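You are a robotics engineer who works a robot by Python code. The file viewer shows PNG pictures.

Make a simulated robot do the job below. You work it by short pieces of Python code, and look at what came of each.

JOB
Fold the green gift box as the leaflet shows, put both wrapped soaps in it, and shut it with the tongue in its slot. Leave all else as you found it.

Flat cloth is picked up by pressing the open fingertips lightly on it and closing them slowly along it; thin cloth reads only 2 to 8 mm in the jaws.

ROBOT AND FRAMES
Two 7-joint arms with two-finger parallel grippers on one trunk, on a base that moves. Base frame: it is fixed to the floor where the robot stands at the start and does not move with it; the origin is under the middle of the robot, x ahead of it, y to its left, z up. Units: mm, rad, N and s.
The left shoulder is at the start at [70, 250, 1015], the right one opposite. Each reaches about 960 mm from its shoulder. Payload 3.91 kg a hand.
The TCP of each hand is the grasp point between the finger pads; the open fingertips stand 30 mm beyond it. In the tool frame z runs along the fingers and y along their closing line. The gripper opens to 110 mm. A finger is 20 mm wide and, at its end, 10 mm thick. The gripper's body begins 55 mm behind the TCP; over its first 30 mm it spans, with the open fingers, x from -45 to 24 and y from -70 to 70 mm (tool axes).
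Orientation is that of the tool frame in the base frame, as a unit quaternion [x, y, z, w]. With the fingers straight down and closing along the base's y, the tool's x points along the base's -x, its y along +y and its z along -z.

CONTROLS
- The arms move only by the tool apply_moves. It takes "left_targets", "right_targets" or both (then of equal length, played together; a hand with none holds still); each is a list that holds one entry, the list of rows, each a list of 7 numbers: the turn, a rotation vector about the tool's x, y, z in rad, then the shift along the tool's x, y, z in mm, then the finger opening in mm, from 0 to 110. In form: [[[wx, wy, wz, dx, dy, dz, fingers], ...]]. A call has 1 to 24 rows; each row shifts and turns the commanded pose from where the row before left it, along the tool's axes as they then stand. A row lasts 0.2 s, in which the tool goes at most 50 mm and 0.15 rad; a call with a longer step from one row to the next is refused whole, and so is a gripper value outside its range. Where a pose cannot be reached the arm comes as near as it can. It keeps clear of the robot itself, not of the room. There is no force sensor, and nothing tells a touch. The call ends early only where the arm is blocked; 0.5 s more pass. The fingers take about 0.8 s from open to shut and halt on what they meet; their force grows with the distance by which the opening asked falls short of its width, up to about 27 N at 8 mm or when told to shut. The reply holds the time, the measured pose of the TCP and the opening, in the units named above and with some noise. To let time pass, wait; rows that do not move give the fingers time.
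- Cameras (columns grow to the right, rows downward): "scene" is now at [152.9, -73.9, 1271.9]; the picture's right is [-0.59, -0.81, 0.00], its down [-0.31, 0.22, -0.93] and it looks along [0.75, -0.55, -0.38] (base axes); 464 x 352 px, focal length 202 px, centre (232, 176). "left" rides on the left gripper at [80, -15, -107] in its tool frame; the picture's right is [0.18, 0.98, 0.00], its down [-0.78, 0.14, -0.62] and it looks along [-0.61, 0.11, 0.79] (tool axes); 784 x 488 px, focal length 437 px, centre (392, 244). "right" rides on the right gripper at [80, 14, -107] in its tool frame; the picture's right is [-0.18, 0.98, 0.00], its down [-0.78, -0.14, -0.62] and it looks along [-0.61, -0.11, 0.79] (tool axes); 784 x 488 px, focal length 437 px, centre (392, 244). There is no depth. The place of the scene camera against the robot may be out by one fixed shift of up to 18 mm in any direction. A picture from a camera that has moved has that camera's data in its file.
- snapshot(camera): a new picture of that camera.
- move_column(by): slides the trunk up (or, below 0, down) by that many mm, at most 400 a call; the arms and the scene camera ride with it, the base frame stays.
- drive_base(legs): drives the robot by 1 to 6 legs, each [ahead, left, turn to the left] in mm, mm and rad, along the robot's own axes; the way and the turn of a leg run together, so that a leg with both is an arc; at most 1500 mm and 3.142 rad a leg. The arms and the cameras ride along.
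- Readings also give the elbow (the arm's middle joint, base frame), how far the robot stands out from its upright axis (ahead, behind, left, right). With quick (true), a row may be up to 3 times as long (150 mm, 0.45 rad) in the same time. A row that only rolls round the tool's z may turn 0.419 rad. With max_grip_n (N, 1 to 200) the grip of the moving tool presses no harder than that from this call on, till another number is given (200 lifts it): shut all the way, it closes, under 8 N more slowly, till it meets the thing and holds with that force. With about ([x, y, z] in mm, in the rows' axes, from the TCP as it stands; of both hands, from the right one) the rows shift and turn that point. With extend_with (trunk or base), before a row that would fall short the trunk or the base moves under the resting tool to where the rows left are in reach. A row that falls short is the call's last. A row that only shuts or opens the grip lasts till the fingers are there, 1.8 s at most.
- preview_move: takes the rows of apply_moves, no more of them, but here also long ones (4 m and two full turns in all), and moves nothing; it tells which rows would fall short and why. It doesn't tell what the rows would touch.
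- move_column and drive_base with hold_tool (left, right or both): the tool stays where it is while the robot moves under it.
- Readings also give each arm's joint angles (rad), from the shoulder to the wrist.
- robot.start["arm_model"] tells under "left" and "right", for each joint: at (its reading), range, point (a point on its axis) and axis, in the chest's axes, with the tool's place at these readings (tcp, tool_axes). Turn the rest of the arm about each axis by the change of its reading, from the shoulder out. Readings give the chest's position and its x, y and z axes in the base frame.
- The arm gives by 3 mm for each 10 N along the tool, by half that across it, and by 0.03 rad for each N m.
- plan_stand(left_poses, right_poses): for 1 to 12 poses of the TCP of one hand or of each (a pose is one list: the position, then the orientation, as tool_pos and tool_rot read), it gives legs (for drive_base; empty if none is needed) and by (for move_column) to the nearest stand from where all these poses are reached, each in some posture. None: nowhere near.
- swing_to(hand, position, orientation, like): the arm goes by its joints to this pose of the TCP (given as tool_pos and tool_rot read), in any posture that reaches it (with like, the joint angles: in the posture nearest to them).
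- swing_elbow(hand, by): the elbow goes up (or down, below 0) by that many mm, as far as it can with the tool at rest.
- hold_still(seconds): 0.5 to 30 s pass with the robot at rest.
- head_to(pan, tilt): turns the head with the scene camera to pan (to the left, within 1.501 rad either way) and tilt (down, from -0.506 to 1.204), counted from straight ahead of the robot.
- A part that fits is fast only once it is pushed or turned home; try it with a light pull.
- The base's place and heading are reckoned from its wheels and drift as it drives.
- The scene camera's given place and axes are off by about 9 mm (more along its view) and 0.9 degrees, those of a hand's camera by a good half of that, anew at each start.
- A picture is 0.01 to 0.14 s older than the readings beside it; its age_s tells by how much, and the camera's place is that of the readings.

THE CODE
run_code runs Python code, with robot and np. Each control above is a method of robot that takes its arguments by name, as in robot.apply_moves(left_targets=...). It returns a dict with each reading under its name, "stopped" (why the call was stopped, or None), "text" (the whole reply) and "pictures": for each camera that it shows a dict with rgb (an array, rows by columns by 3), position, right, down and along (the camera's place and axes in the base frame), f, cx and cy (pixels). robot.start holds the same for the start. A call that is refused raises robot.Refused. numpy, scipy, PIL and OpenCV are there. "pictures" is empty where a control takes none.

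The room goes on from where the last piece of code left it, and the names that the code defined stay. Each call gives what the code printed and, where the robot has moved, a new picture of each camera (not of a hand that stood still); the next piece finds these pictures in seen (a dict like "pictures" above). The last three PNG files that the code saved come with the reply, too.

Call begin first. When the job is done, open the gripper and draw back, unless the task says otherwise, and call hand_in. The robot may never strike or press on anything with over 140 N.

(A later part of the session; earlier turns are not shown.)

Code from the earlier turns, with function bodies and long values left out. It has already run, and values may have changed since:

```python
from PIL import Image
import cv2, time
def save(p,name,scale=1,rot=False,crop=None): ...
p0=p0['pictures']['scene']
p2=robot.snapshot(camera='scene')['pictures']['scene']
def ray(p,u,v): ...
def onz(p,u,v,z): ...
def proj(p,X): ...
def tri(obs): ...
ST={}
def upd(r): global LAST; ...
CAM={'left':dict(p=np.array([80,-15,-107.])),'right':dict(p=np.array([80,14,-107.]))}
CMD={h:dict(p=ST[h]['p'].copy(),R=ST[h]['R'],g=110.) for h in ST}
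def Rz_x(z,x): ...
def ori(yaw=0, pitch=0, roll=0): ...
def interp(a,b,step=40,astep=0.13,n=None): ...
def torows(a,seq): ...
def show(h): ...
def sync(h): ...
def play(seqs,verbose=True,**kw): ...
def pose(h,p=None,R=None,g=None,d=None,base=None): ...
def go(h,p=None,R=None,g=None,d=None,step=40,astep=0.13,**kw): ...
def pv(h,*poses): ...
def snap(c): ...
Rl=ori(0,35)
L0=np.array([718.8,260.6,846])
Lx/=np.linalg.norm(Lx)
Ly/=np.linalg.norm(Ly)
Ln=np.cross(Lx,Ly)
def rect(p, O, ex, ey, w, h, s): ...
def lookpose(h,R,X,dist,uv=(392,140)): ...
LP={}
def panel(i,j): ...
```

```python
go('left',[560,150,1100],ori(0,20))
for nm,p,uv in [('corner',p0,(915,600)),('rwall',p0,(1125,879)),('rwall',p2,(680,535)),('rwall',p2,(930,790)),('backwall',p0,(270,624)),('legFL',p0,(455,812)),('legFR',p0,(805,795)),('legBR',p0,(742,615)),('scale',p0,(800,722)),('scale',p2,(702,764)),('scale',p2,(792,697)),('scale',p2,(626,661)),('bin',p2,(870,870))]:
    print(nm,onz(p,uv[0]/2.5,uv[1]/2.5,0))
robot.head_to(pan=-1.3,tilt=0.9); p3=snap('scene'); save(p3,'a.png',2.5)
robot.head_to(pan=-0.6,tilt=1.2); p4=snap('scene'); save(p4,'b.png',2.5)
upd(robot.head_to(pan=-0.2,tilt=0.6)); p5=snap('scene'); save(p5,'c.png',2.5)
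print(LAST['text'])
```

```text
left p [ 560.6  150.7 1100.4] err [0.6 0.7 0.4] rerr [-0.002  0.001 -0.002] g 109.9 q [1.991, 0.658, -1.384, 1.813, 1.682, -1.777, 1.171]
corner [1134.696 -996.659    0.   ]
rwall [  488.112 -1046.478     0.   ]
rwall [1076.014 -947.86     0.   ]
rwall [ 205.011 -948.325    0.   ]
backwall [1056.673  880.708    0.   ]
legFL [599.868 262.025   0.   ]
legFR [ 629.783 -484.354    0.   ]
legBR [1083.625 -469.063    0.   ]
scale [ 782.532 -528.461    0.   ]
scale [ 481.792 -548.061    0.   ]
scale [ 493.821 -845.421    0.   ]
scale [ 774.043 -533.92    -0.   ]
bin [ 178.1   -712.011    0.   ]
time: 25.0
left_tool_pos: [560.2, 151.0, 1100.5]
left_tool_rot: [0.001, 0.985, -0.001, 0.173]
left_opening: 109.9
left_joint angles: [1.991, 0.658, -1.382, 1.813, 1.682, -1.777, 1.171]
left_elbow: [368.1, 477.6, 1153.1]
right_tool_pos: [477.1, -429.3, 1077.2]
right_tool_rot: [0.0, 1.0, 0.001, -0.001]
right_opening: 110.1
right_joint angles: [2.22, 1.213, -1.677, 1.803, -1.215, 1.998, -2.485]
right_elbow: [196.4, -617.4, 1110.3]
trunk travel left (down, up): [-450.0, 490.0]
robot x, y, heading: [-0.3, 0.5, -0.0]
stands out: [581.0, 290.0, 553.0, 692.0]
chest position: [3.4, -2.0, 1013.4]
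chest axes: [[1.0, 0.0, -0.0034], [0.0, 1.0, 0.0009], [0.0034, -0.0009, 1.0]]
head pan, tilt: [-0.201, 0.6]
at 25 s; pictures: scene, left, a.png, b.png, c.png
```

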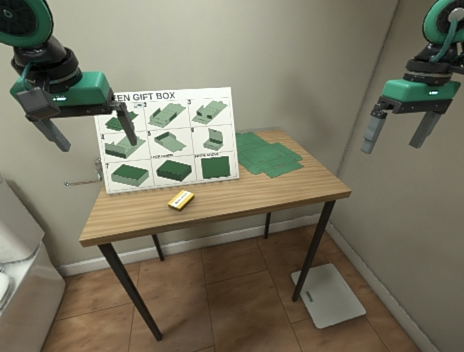

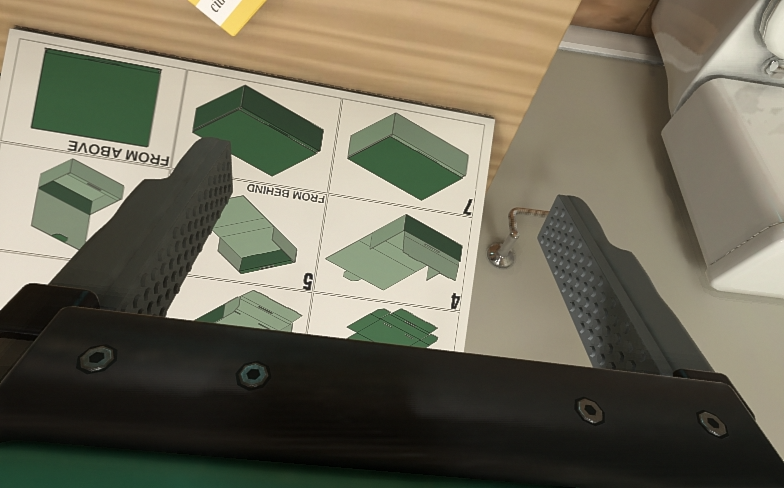

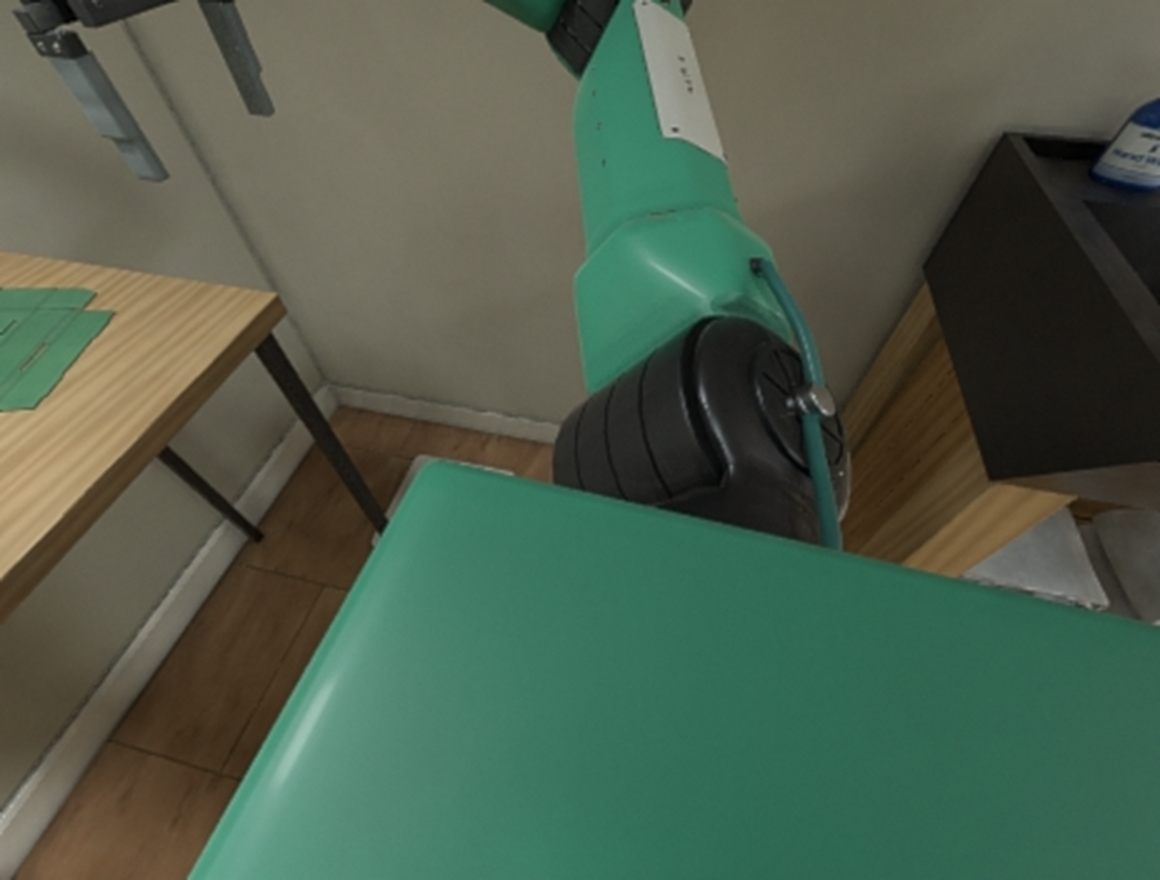

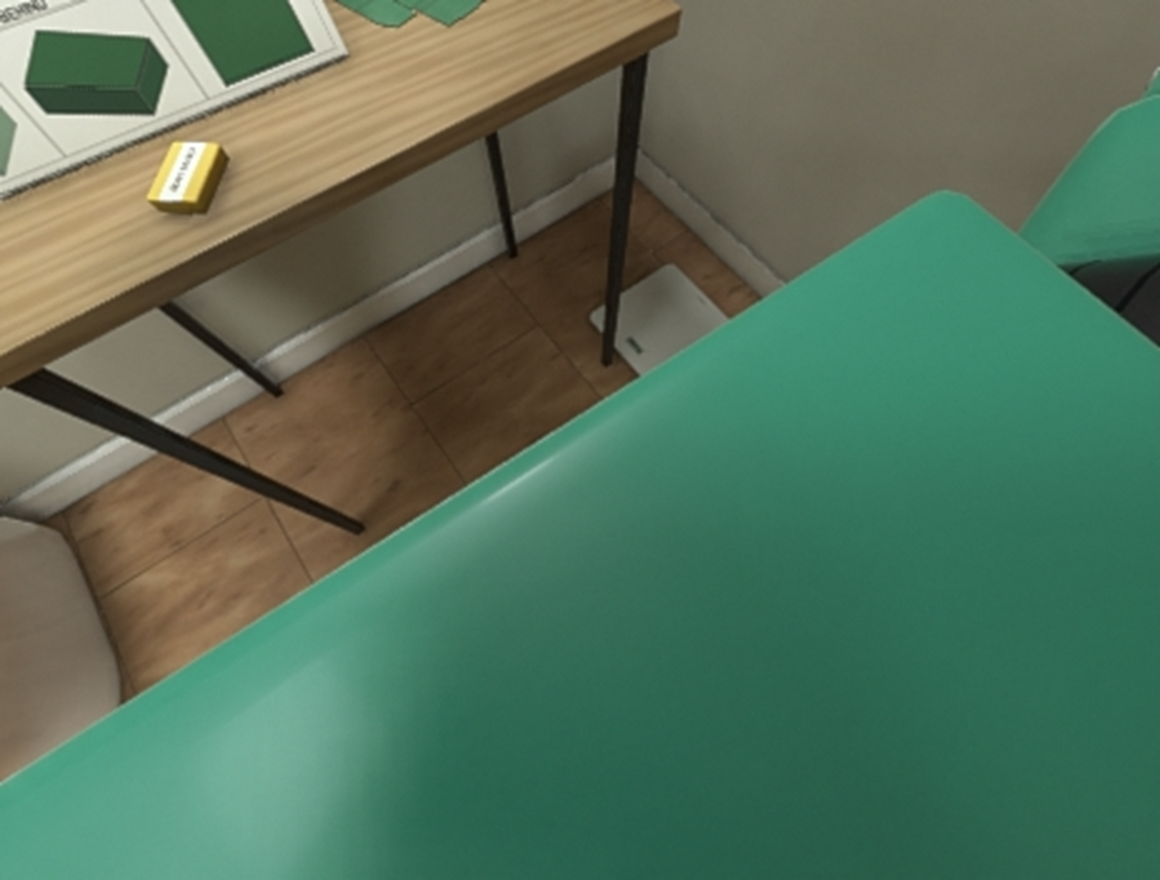

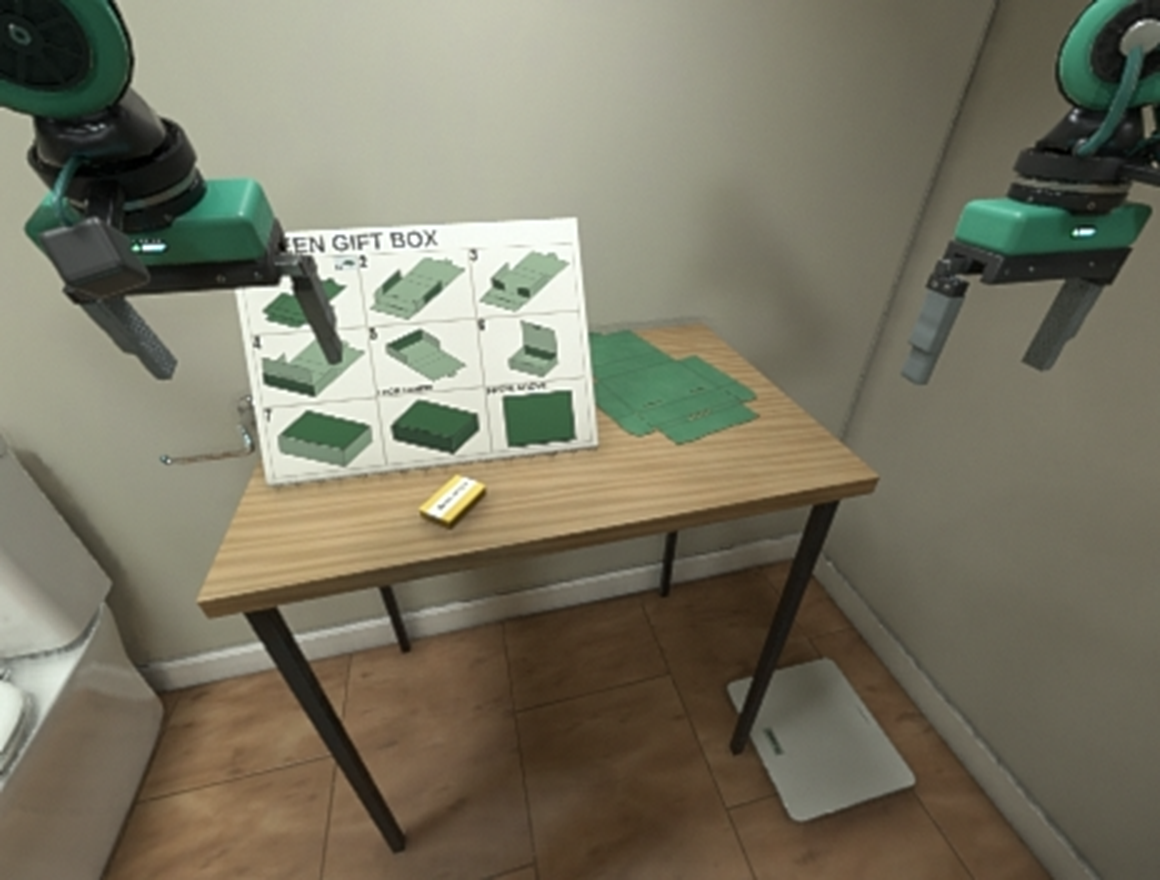

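```python
def after_body(r):
    upd(r)
    for h in ST: sync(h)
    print({k:r[k] for k in ('stopped','robot x, y, heading','chest position','stands out','left_tool_pos','right_tool_pos')})
after_body(robot.move_column(by=180))
after_body(robot.drive_base(legs=[[170,-100,0]]))
Rr=ori(0,10)
tp=lookpose('right',Rr,[900,-290,845],430);print(tp)
pv('right',pose('right',tp,Rr))
go('right',tp,Rr)
upd(robot.head_to(pan=-0.1,tilt=0.8))
pr1=snap('right');save(pr1,'a.png',1.5,rot=True)
save(snap('scene'),'b.png',2.5)
```

```text
{'stopped': None, 'robot x, y, heading': [-0.3, 0.5, -0.0], 'chest position': [4.2, -0.7, 1194.9], 'stands out': [582.0, 290.0, 553.0, 693.0], 'left_tool_pos': [558.9, 151.1, 1280.0], 'right_tool_pos': [477.9, -430.0, 1256.4]}
{'stopped': None, 'robot x, y, heading': [170.2, -104.9, 0.004], 'chest position': [175.5, -102.6, 1194.7], 'stands out': [581.0, 290.0, 553.0, 693.0], 'left_tool_pos': [731.2, 49.2, 1280.5], 'right_tool_pos': [649.0, -532.1, 1256.5]}
[ 755.829 -272.881 1107.907]
every row is in reach
right p [ 754.2 -271.6 1109.3] err [-1.6  1.3  1.4] rerr [-0.002  0.     0.004] g 110.1 q [1.925, 0.709, -1.752, 1.862, -1.461, 1.471, -2.011]
at 34 s; pictures: scene, right, left, a.png, b.png
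```

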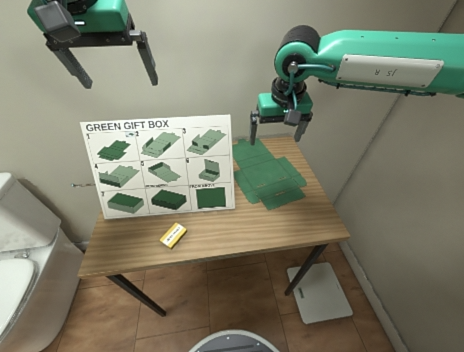

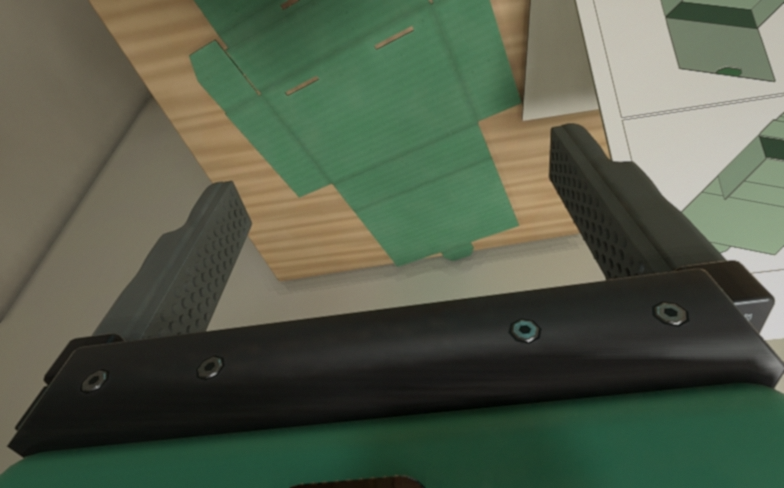

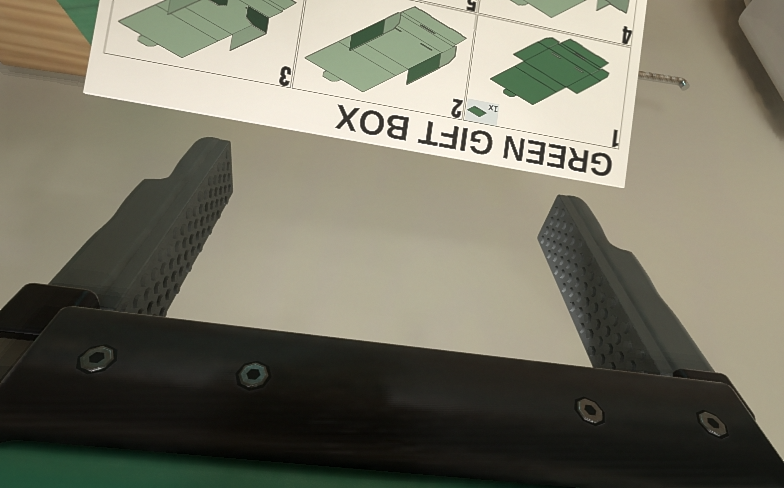

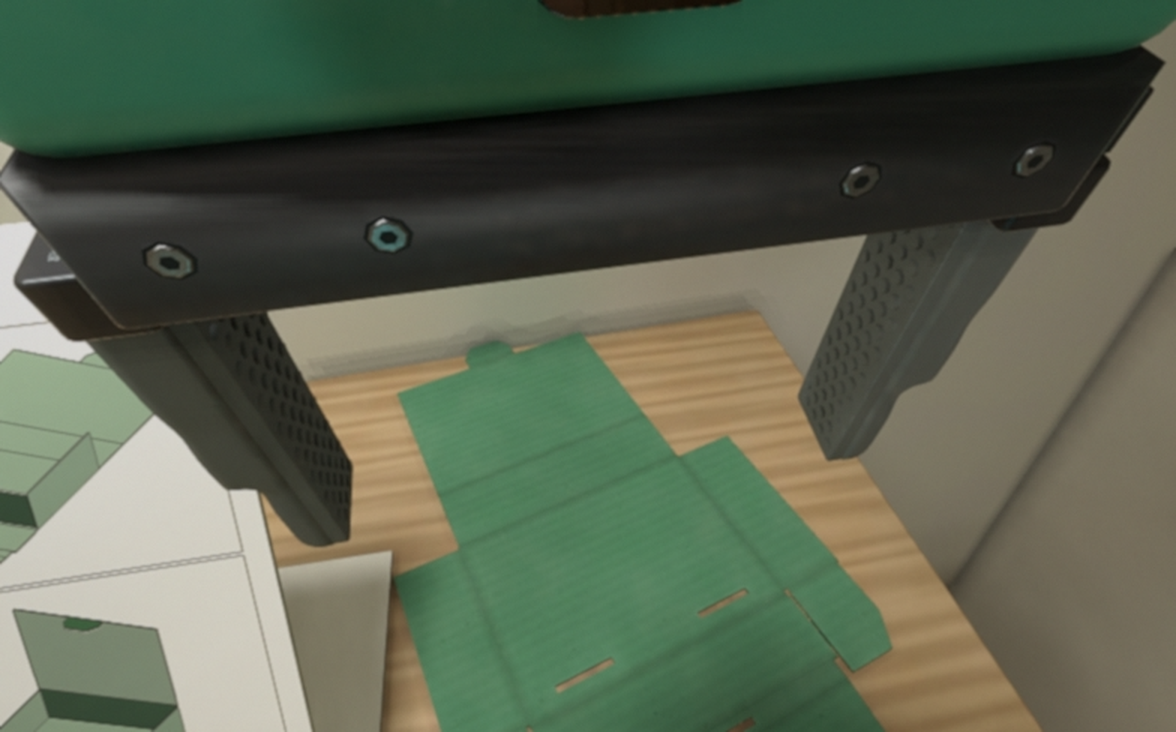

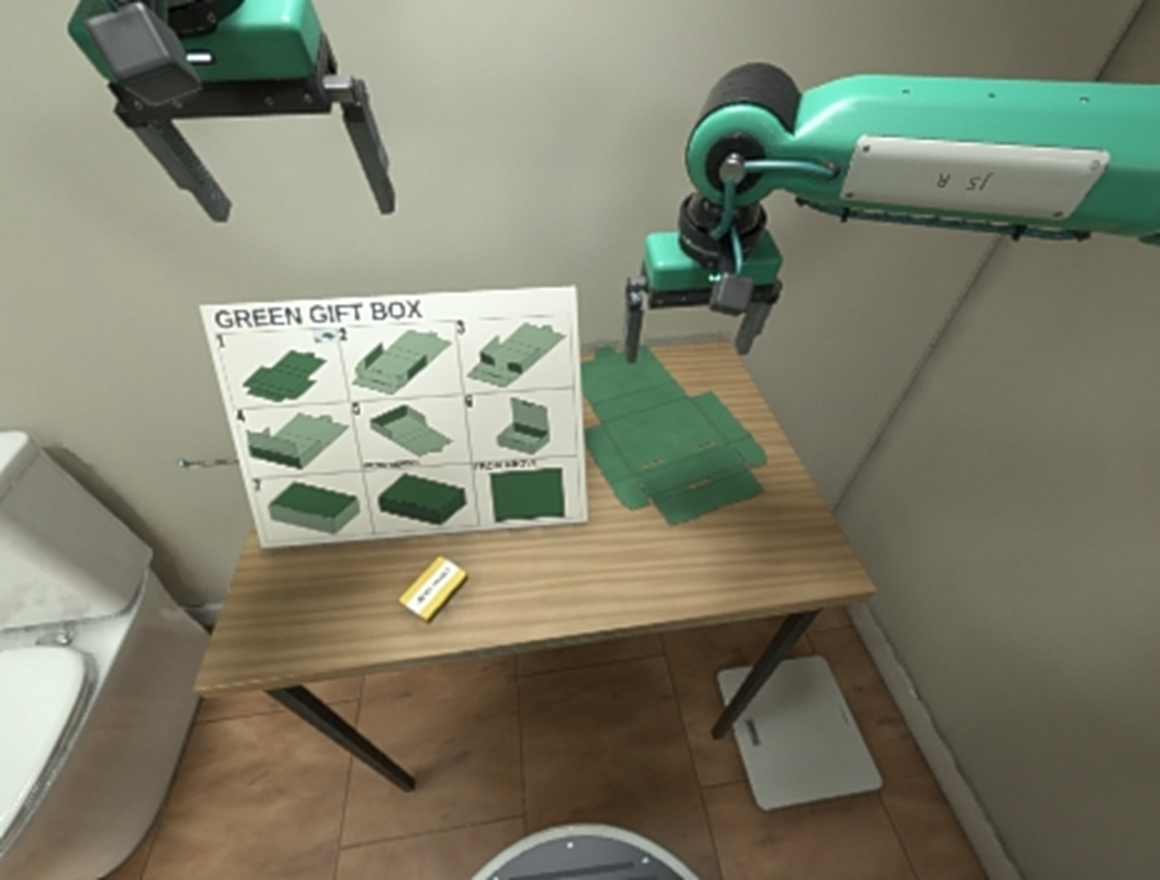

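```python
R1=ori(-70,0)
pv('left',pose('left',[950,110,1270],R1))
go('left',[950,110,1270],R1)
print(LAST['stands out'],LAST['left_elbow'])
```

```text
every row is in reach
left p [ 949.9  109.6 1270.8] err [-0.1 -0.4  0.8] rerr [-0.002 -0.003  0.002] g 109.9 q [1.906, 0.225, -1.457, 0.571, 1.593, -1.937, -0.848]
[847.0, 290.0, 391.0, 570.0] [615.1, 217.0, 1326.5]
at 37 s; pictures: scene, left
```

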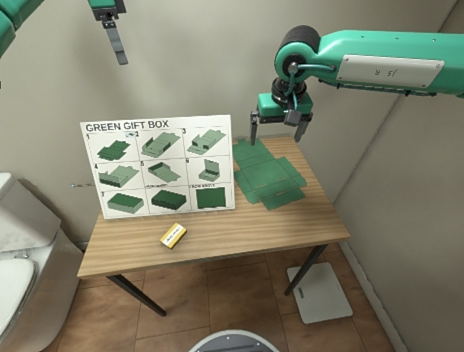

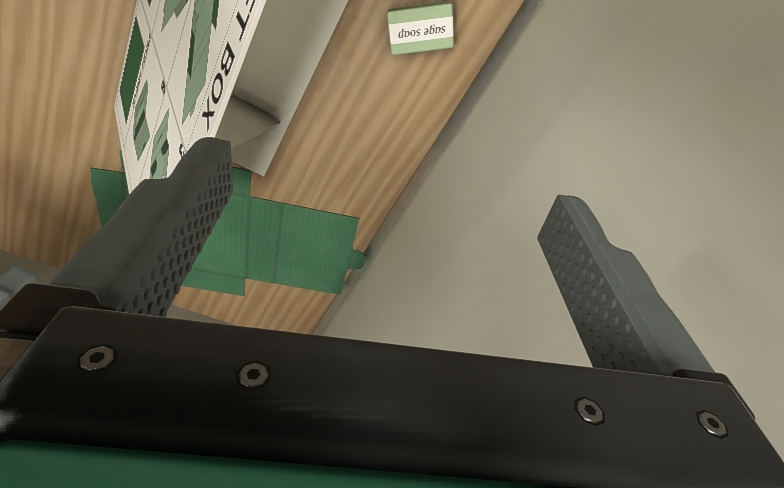

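```python
pl1=snap('left')
for uv in [(387,10),(452,3),(454,48),(393,55)]: print(onz(pl1,*uv,865))
print('stand',onz(pl1,264,176,846),onz(pl1,349,0,846),'table edge',onz(pl1,524,0,845),onz(pl1,314,333,845))
go('left',[960,260,1270],ori(-75,-8))
pl2=snap('left');save(pl2,'a.png',1.5,rot=True)
print(LAST['stands out'],LAST['left_elbow'])
```

```text
[952.056  99.334 865.   ]
[1007.347  139.446  865.   ]
[1034.953  104.344  865.   ]
[980.419  63.758 865.   ]
stand [ 910.06  -167.685  846.   ] [913.461  83.945 846.   ] table edge [1076.719  179.771  845.   ] [1105.736 -435.952  845.   ]
left p [ 958.6  259.8 1271.2] err [-1.4 -0.2  1.2] rerr [-0.001  0.    -0.   ] g 109.9 q [1.93, 0.19, -1.607, 0.157, 1.449, -1.95, -1.395]
[860.0, 290.0, 447.0, 570.0] [614.5, 202.3, 1334.7]
at 39 s; pictures: scene, left, a.png
```

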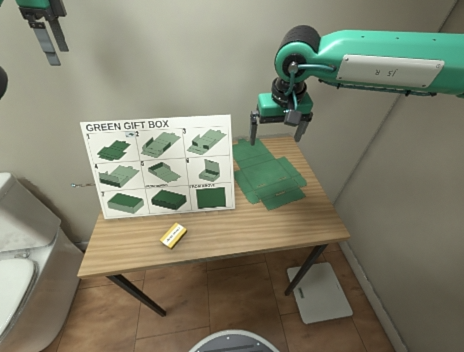

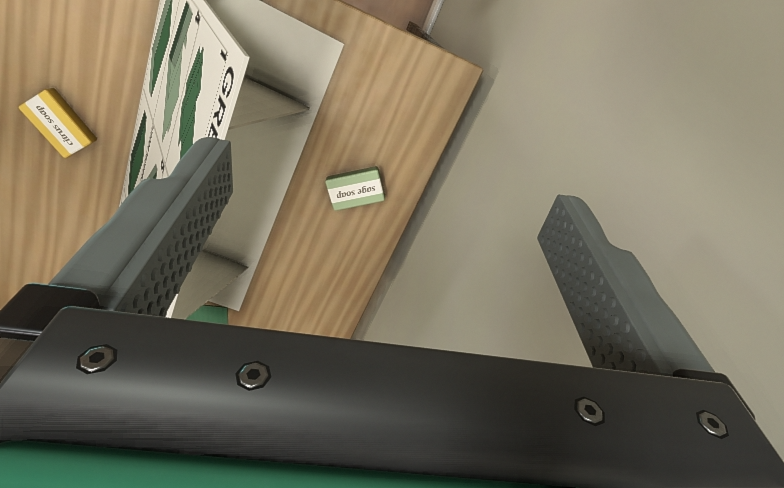

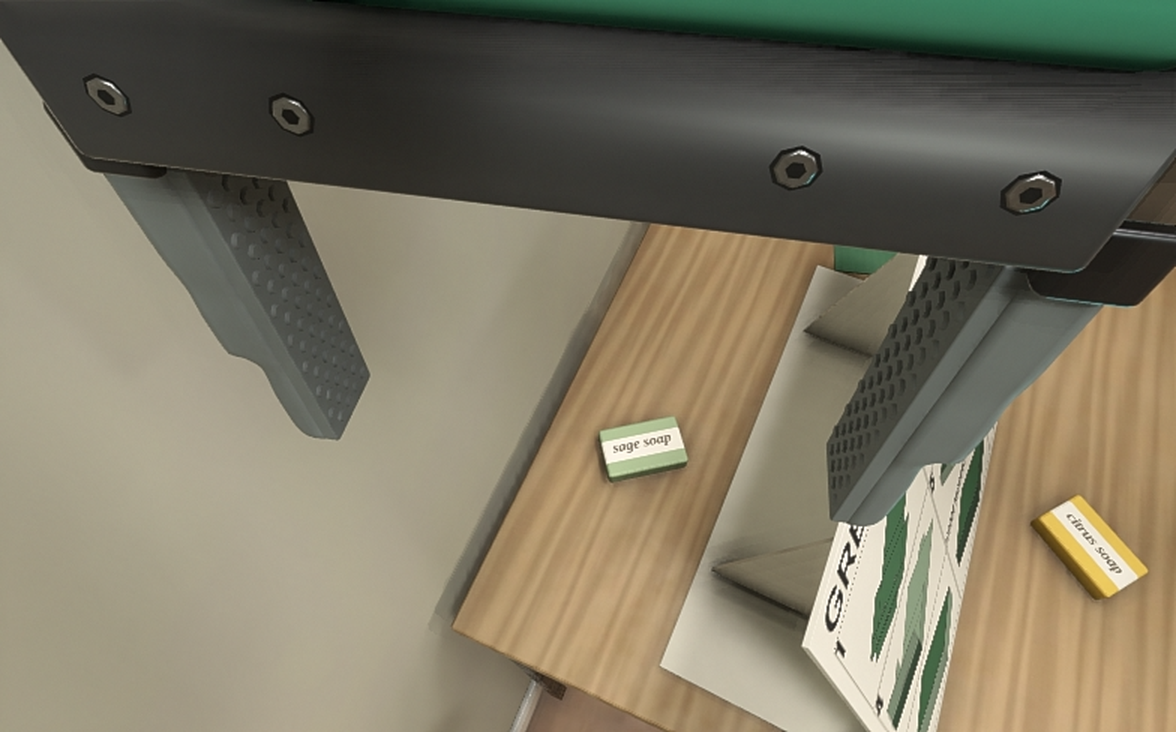

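```python
go('left',[700,150,1270],ori(-30,0))
VR=[pr1];VL=[pl1,pl2]
def rec(h):
    r=robot.hold_still(seconds=0.5);upd(r);p=snap(h);p['tp']=ST[h]['p'].copy();p['tR']=ST[h]['R'];return p
VR=[];VL=[]
for R_,X,dist in [(ori(0,-10),[800,-320,845],400),(ori(0,15),[760,-320,845],330),(ori(35,10),[850,-300,845],400),(ori(60,20),[800,-200,880],420),(ori(50,35),[780,-60,930],420),(ori(10,35),[790,-60,930],400)]:
    tp=lookpose('right',R_,X,dist,(392,150));print(tp)
    go('right',tp,R_);VR.append(rec('right'));print(LAST['right_elbow'],LAST['stands out'])
for i in range(3): save(VR[i],f'{"abc"[i]}.png',1.5,rot=True)
```

```text
left p [ 699.3  149.6 1270.4] err [-0.7 -0.4  0.4] rerr [ 0.003 -0.003  0.004] g 109.9 q [2.241, 0.827, -1.754, 1.749, 2.065, -1.798, 0.419]
[ 753.548 -303.63  1110.054]
right p [ 751.6 -303.1 1112.6] err [-1.9  0.5  2.5] rerr [ 0.004 -0.002  0.004] g 110.1 q [1.901, 0.689, -1.758, 1.658, -1.18, 1.67, -2.194]
[547.7, -591.9, 1296.5] [673.0, 290.0, 609.0, 567.0]
[ 651.223 -308.945 1012.523]
right p [ 651.1 -308.2 1013.8] err [-0.1  0.7  1.3] rerr [-0.002  0.001 -0.002] g 110.1 q [1.845, 0.916, -1.869, 2.281, -1.758, 1.349, -1.758]
[491.3, -655.9, 1257.0] [582.0, 290.0, 609.0, 632.0]
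[ 730.595 -363.624 1078.182]
right p [ 729.2 -363.4 1079.3] err [-1.4  0.2  1.1] rerr [0.001 0.003 0.001] g 110.1 q [1.904, 0.977, -1.787, 1.957, -1.436, 1.393, -2.794]
[469.6, -672.3, 1269.6] [608.0, 290.0, 609.0, 648.0]
[ 691.018 -352.987 1100.293]
right p [ 706.7 -357.3 1091. ] err [15.7 -4.3 -9.3] rerr [-0.056  0.055 -0.201] g 110.1 q [1.723, 1.059, -1.534, 2.035, -1.456, 1.419, -3.004]
[450.4, -688.4, 1231.3] [597.0, 290.0, 609.0, 662.0]
[ 613.553 -230.534 1094.392]
right p [ 654.3 -221.4 1080.9] err [ 40.7   9.1 -13.5] rerr [-0.057  0.051 -0.198] g 110.1 q [1.695, 0.873, -1.534, 2.323, -1.817, 1.239, -2.306]
[510.3, -644.1, 1227.9] [582.0, 290.0, 609.0, 613.0]
[ 570.236  -82.128 1084.575]
right p [ 642.3  -69.5 1064.7] err [ 72.1  12.6 -19.9] rerr [-0.056  0.057 -0.195] g 110.1 q [1.714, 0.211, -1.595, 2.101, -1.958, 1.728, -1.278]
[632.7, -417.3, 1250.3] [582.0, 290.0, 610.0, 380.0]
at 53 s; pictures: scene, right, left, a.png, b.png, c.png
```

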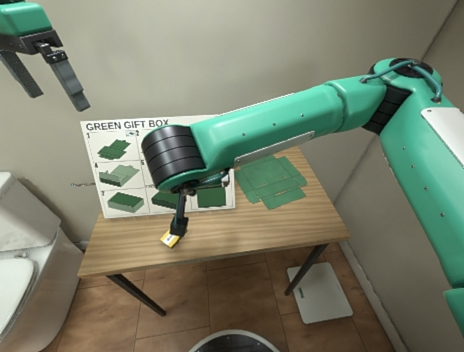

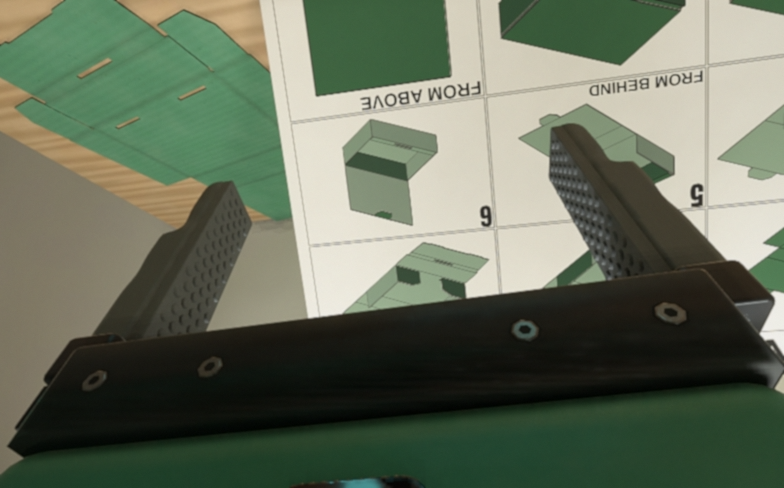

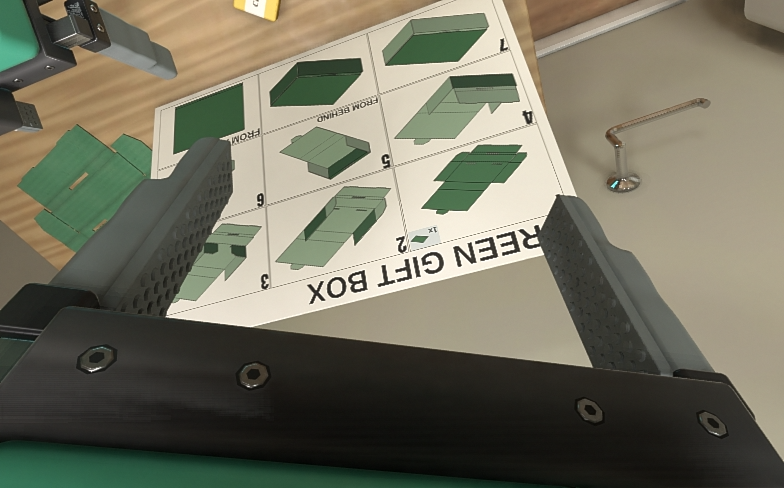

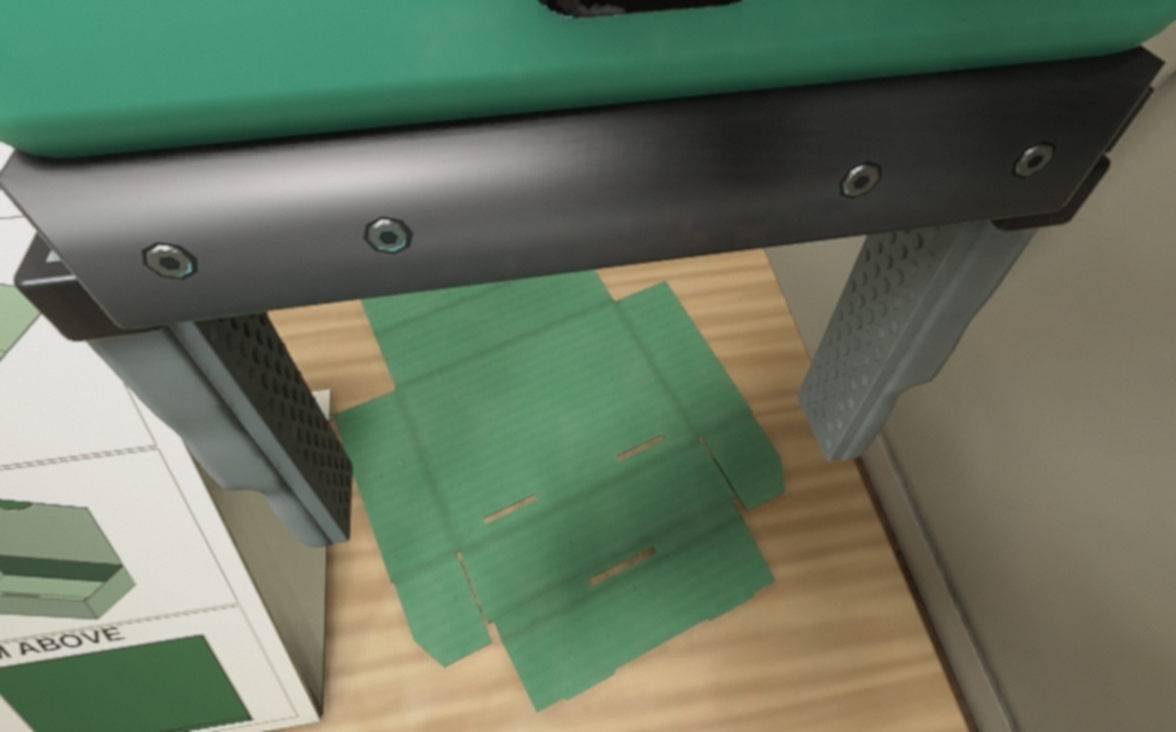

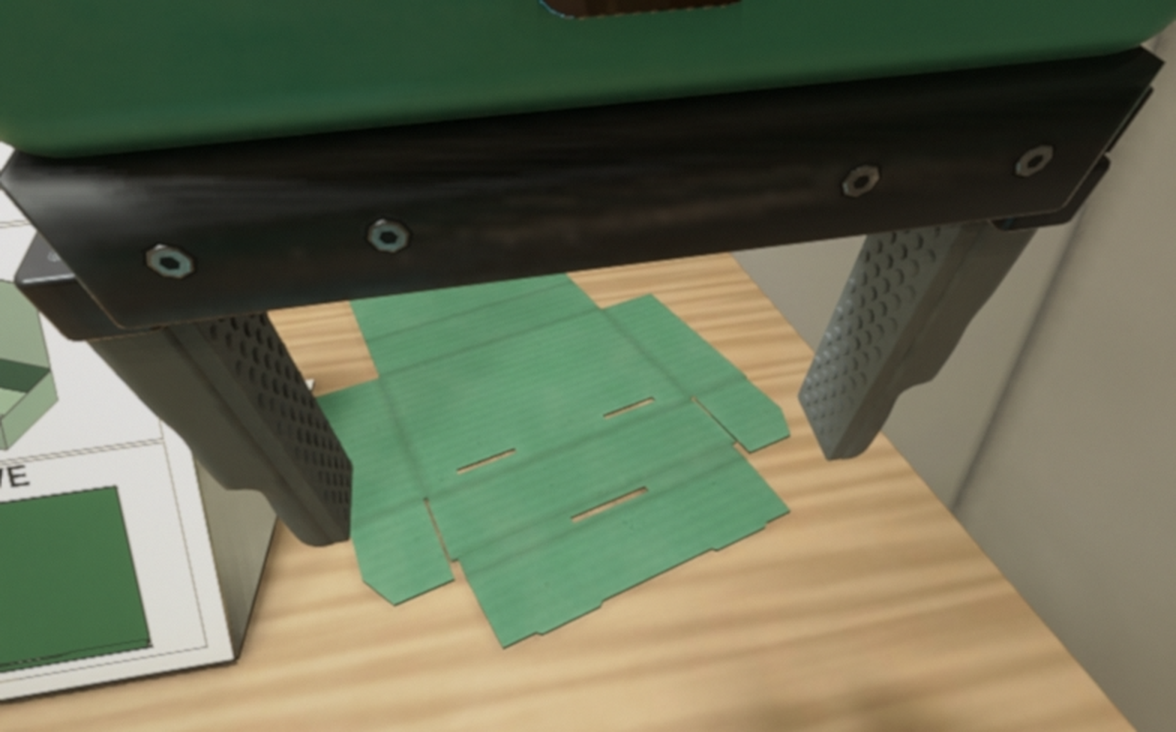

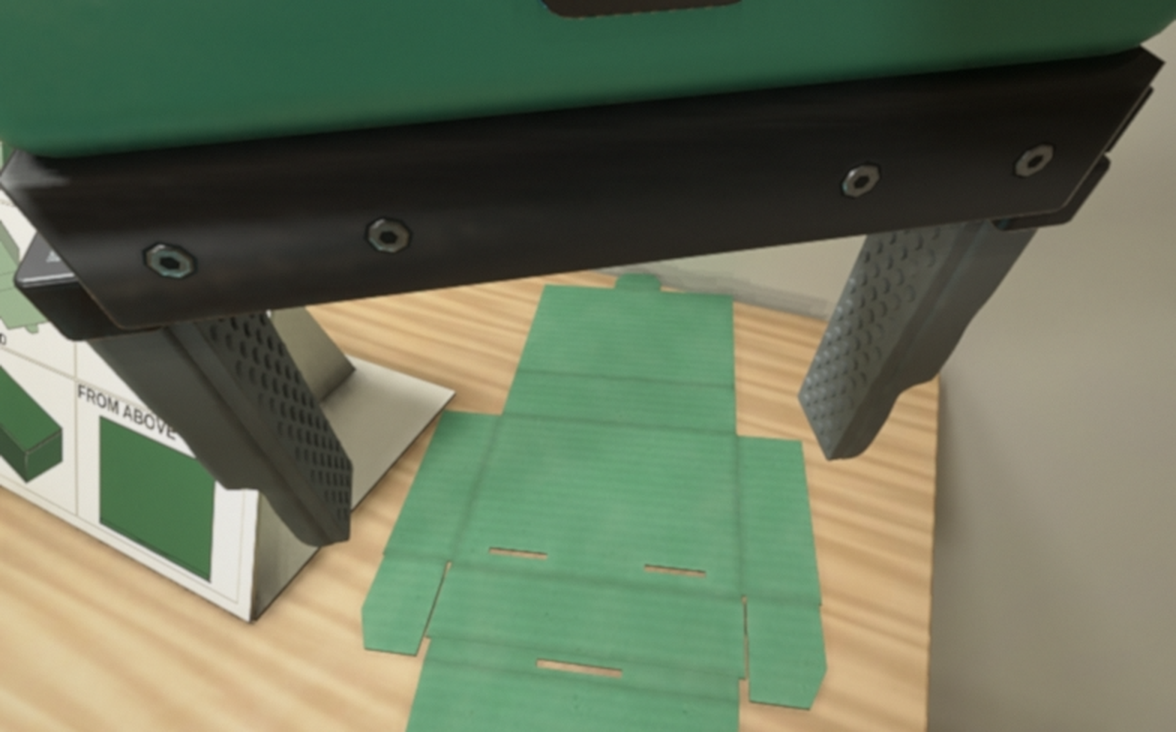

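```python
def play(seqs,verbose=True,tol=(8,0.06),**kw):
    n=max(len(s) for s in seqs.values())
    for h in seqs: seqs[h]=list(seqs[h])+[seqs[h][-1]]*(n-len(seqs[h]))
    for i in range(0,n,24):
        args={h+'_targets':[torows(CMD[h],seqs[h][i:i+24])] for h in seqs}
        r=upd(robot.apply_moves(**args,**kw))
        for h in seqs: CMD[h]=dict(seqs[h][i:i+24][-1])
        extra=[k for k in r if k not in KNOWN]
        bad=bool(r['stopped']) or any(np.linalg.norm(ST[h]['p']-CMD[h]['p'])>tol[0] or (ST[h]['R']*CMD[h]['R'].inv()).magnitude()>tol[1] for h in seqs)
        if extra: print({k:r[k] for k in extra})
        if bad:
            print('STOPPED',r['stopped'])
            for h in seqs: show(h); sync(h)
            raise RuntimeError('short')
    if verbose:
        for h in seqs: show(h)
    return True
KNOWN=set(['stopped', 'text', 'time', 'left_tool_pos', 'left_tool_rot', 'left_opening', 'left_joint angles', 'left_elbow', 'right_tool_pos', 'right_tool_rot', 'right_opening', 'right_joint angles', 'right_elbow', "left joints allow a turn about the tool's z of","right joints allow a turn about the tool's z of", 'trunk travel left (down, up)', 'robot x, y, heading', 'stands out', 'chest position', 'chest axes', 'head pan, tilt', 'pictures'])
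sync('right')
go('right',[600,-520,1150],ori(0,10))
go('left',[620,50,1200],ori(-20,20))
for R_,X,dist in [(ori(0,30),[800,40,960],380),(ori(-40,25),[790,-60,940],420),(ori(-30,0),[740,-60,880],430),(ori(-25,10),[790,-300,845],400),(ori(-25,20),[760,-320,845],300),(ori(10,10),[780,-320,845],330)]:
    tp=lookpose('left',R_,X,dist,(392,150));print(tp)
    go('left',tp,R_);VL.append(rec('left'));print(LAST['left_elbow'],LAST['stands out'])
for i in range(3): save(VL[i+3],f'{"abc"[i]}.png',1.5,rot=True)
```

```text
right p [ 599.2 -520.7 1151.7] err [-0.8 -0.7  1.7] rerr [ 0.002 -0.002  0.   ] g 110.1 q [1.73, 1.473, -1.304, 2.194, -1.426, 1.768, -2.409]
left p [ 621.4   49.7 1199. ] err [ 1.4 -0.3 -1. ] rerr [-0.004 -0.002 -0.003] g 109.9 q [2.231, 0.841, -1.731, 2.25, 1.813, -1.384, 1.054]
[ 610.371   26.442 1121.774]
left p [ 612.    26.9 1123. ] err [1.6 0.5 1.2] rerr [-0.004 -0.002  0.001] g 109.9 q [2.19, 0.684, -1.885, 2.424, 1.422, -1.347, 1.749]
[510.6, 385.4, 1382.0] [464.0, 290.0, 565.0, 722.0]
[ 621.854   59.469 1143.038]
left p [ 623.5   60.1 1143. ] err [ 1.6  0.6 -0. ] rerr [-0.007 -0.003 -0.001] g 109.9 q [2.152, 0.972, -1.824, 2.34, 1.689, -1.164, 0.682]
[449.2, 467.1, 1327.7] [509.0, 290.0, 643.0, 721.0]
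[ 640.558  -22.582 1159.903]
left p [ 640.3  -22.  1158.7] err [-0.3  0.6 -1.2] rerr [ 0.002 -0.001 -0.   ] g 109.9 q [2.152, 0.536, -1.82, 1.986, 2.047, -1.44, 0.836]
[543.1, 333.2, 1388.7] [518.0, 290.0, 510.0, 722.0]
[ 661.778 -256.827 1078.104]
left p [ 662.8 -257.3 1079.1] err [ 1.  -0.5  1. ] rerr [-0.     0.     0.001] g 109.9 q [2.028, -0.037, -1.855, 1.648, 1.854, -1.19, 1.171]
[603.8, 116.6, 1370.8] [532.0, 290.0, 309.0, 723.0]
[ 664.618 -283.848  981.365]
left p [ 666.8 -284.5  981.9] err [ 2.2 -0.7  0.5] rerr [-0.003  0.002  0.002] g 109.9 q [1.962, -0.148, -2.028, 1.688, 1.545, -0.955, 1.431]
[608.7, 69.9, 1342.4] [539.0, 290.0, 315.0, 723.0]
[ 689.243 -345.955 1021.301]
left p [ 690.3 -346.7 1022.7] err [ 1.1 -0.7  1.4] rerr [0.    0.004 0.004] g 109.9 q [1.916, -0.333, -1.936, 1.258, 1.869, -1.258, 1.686]
[594.6, -1.9, 1321.3] [556.0, 290.0, 322.0, 724.0]
at 70 s; pictures: scene, right, left, a.png, b.png, c.png
```

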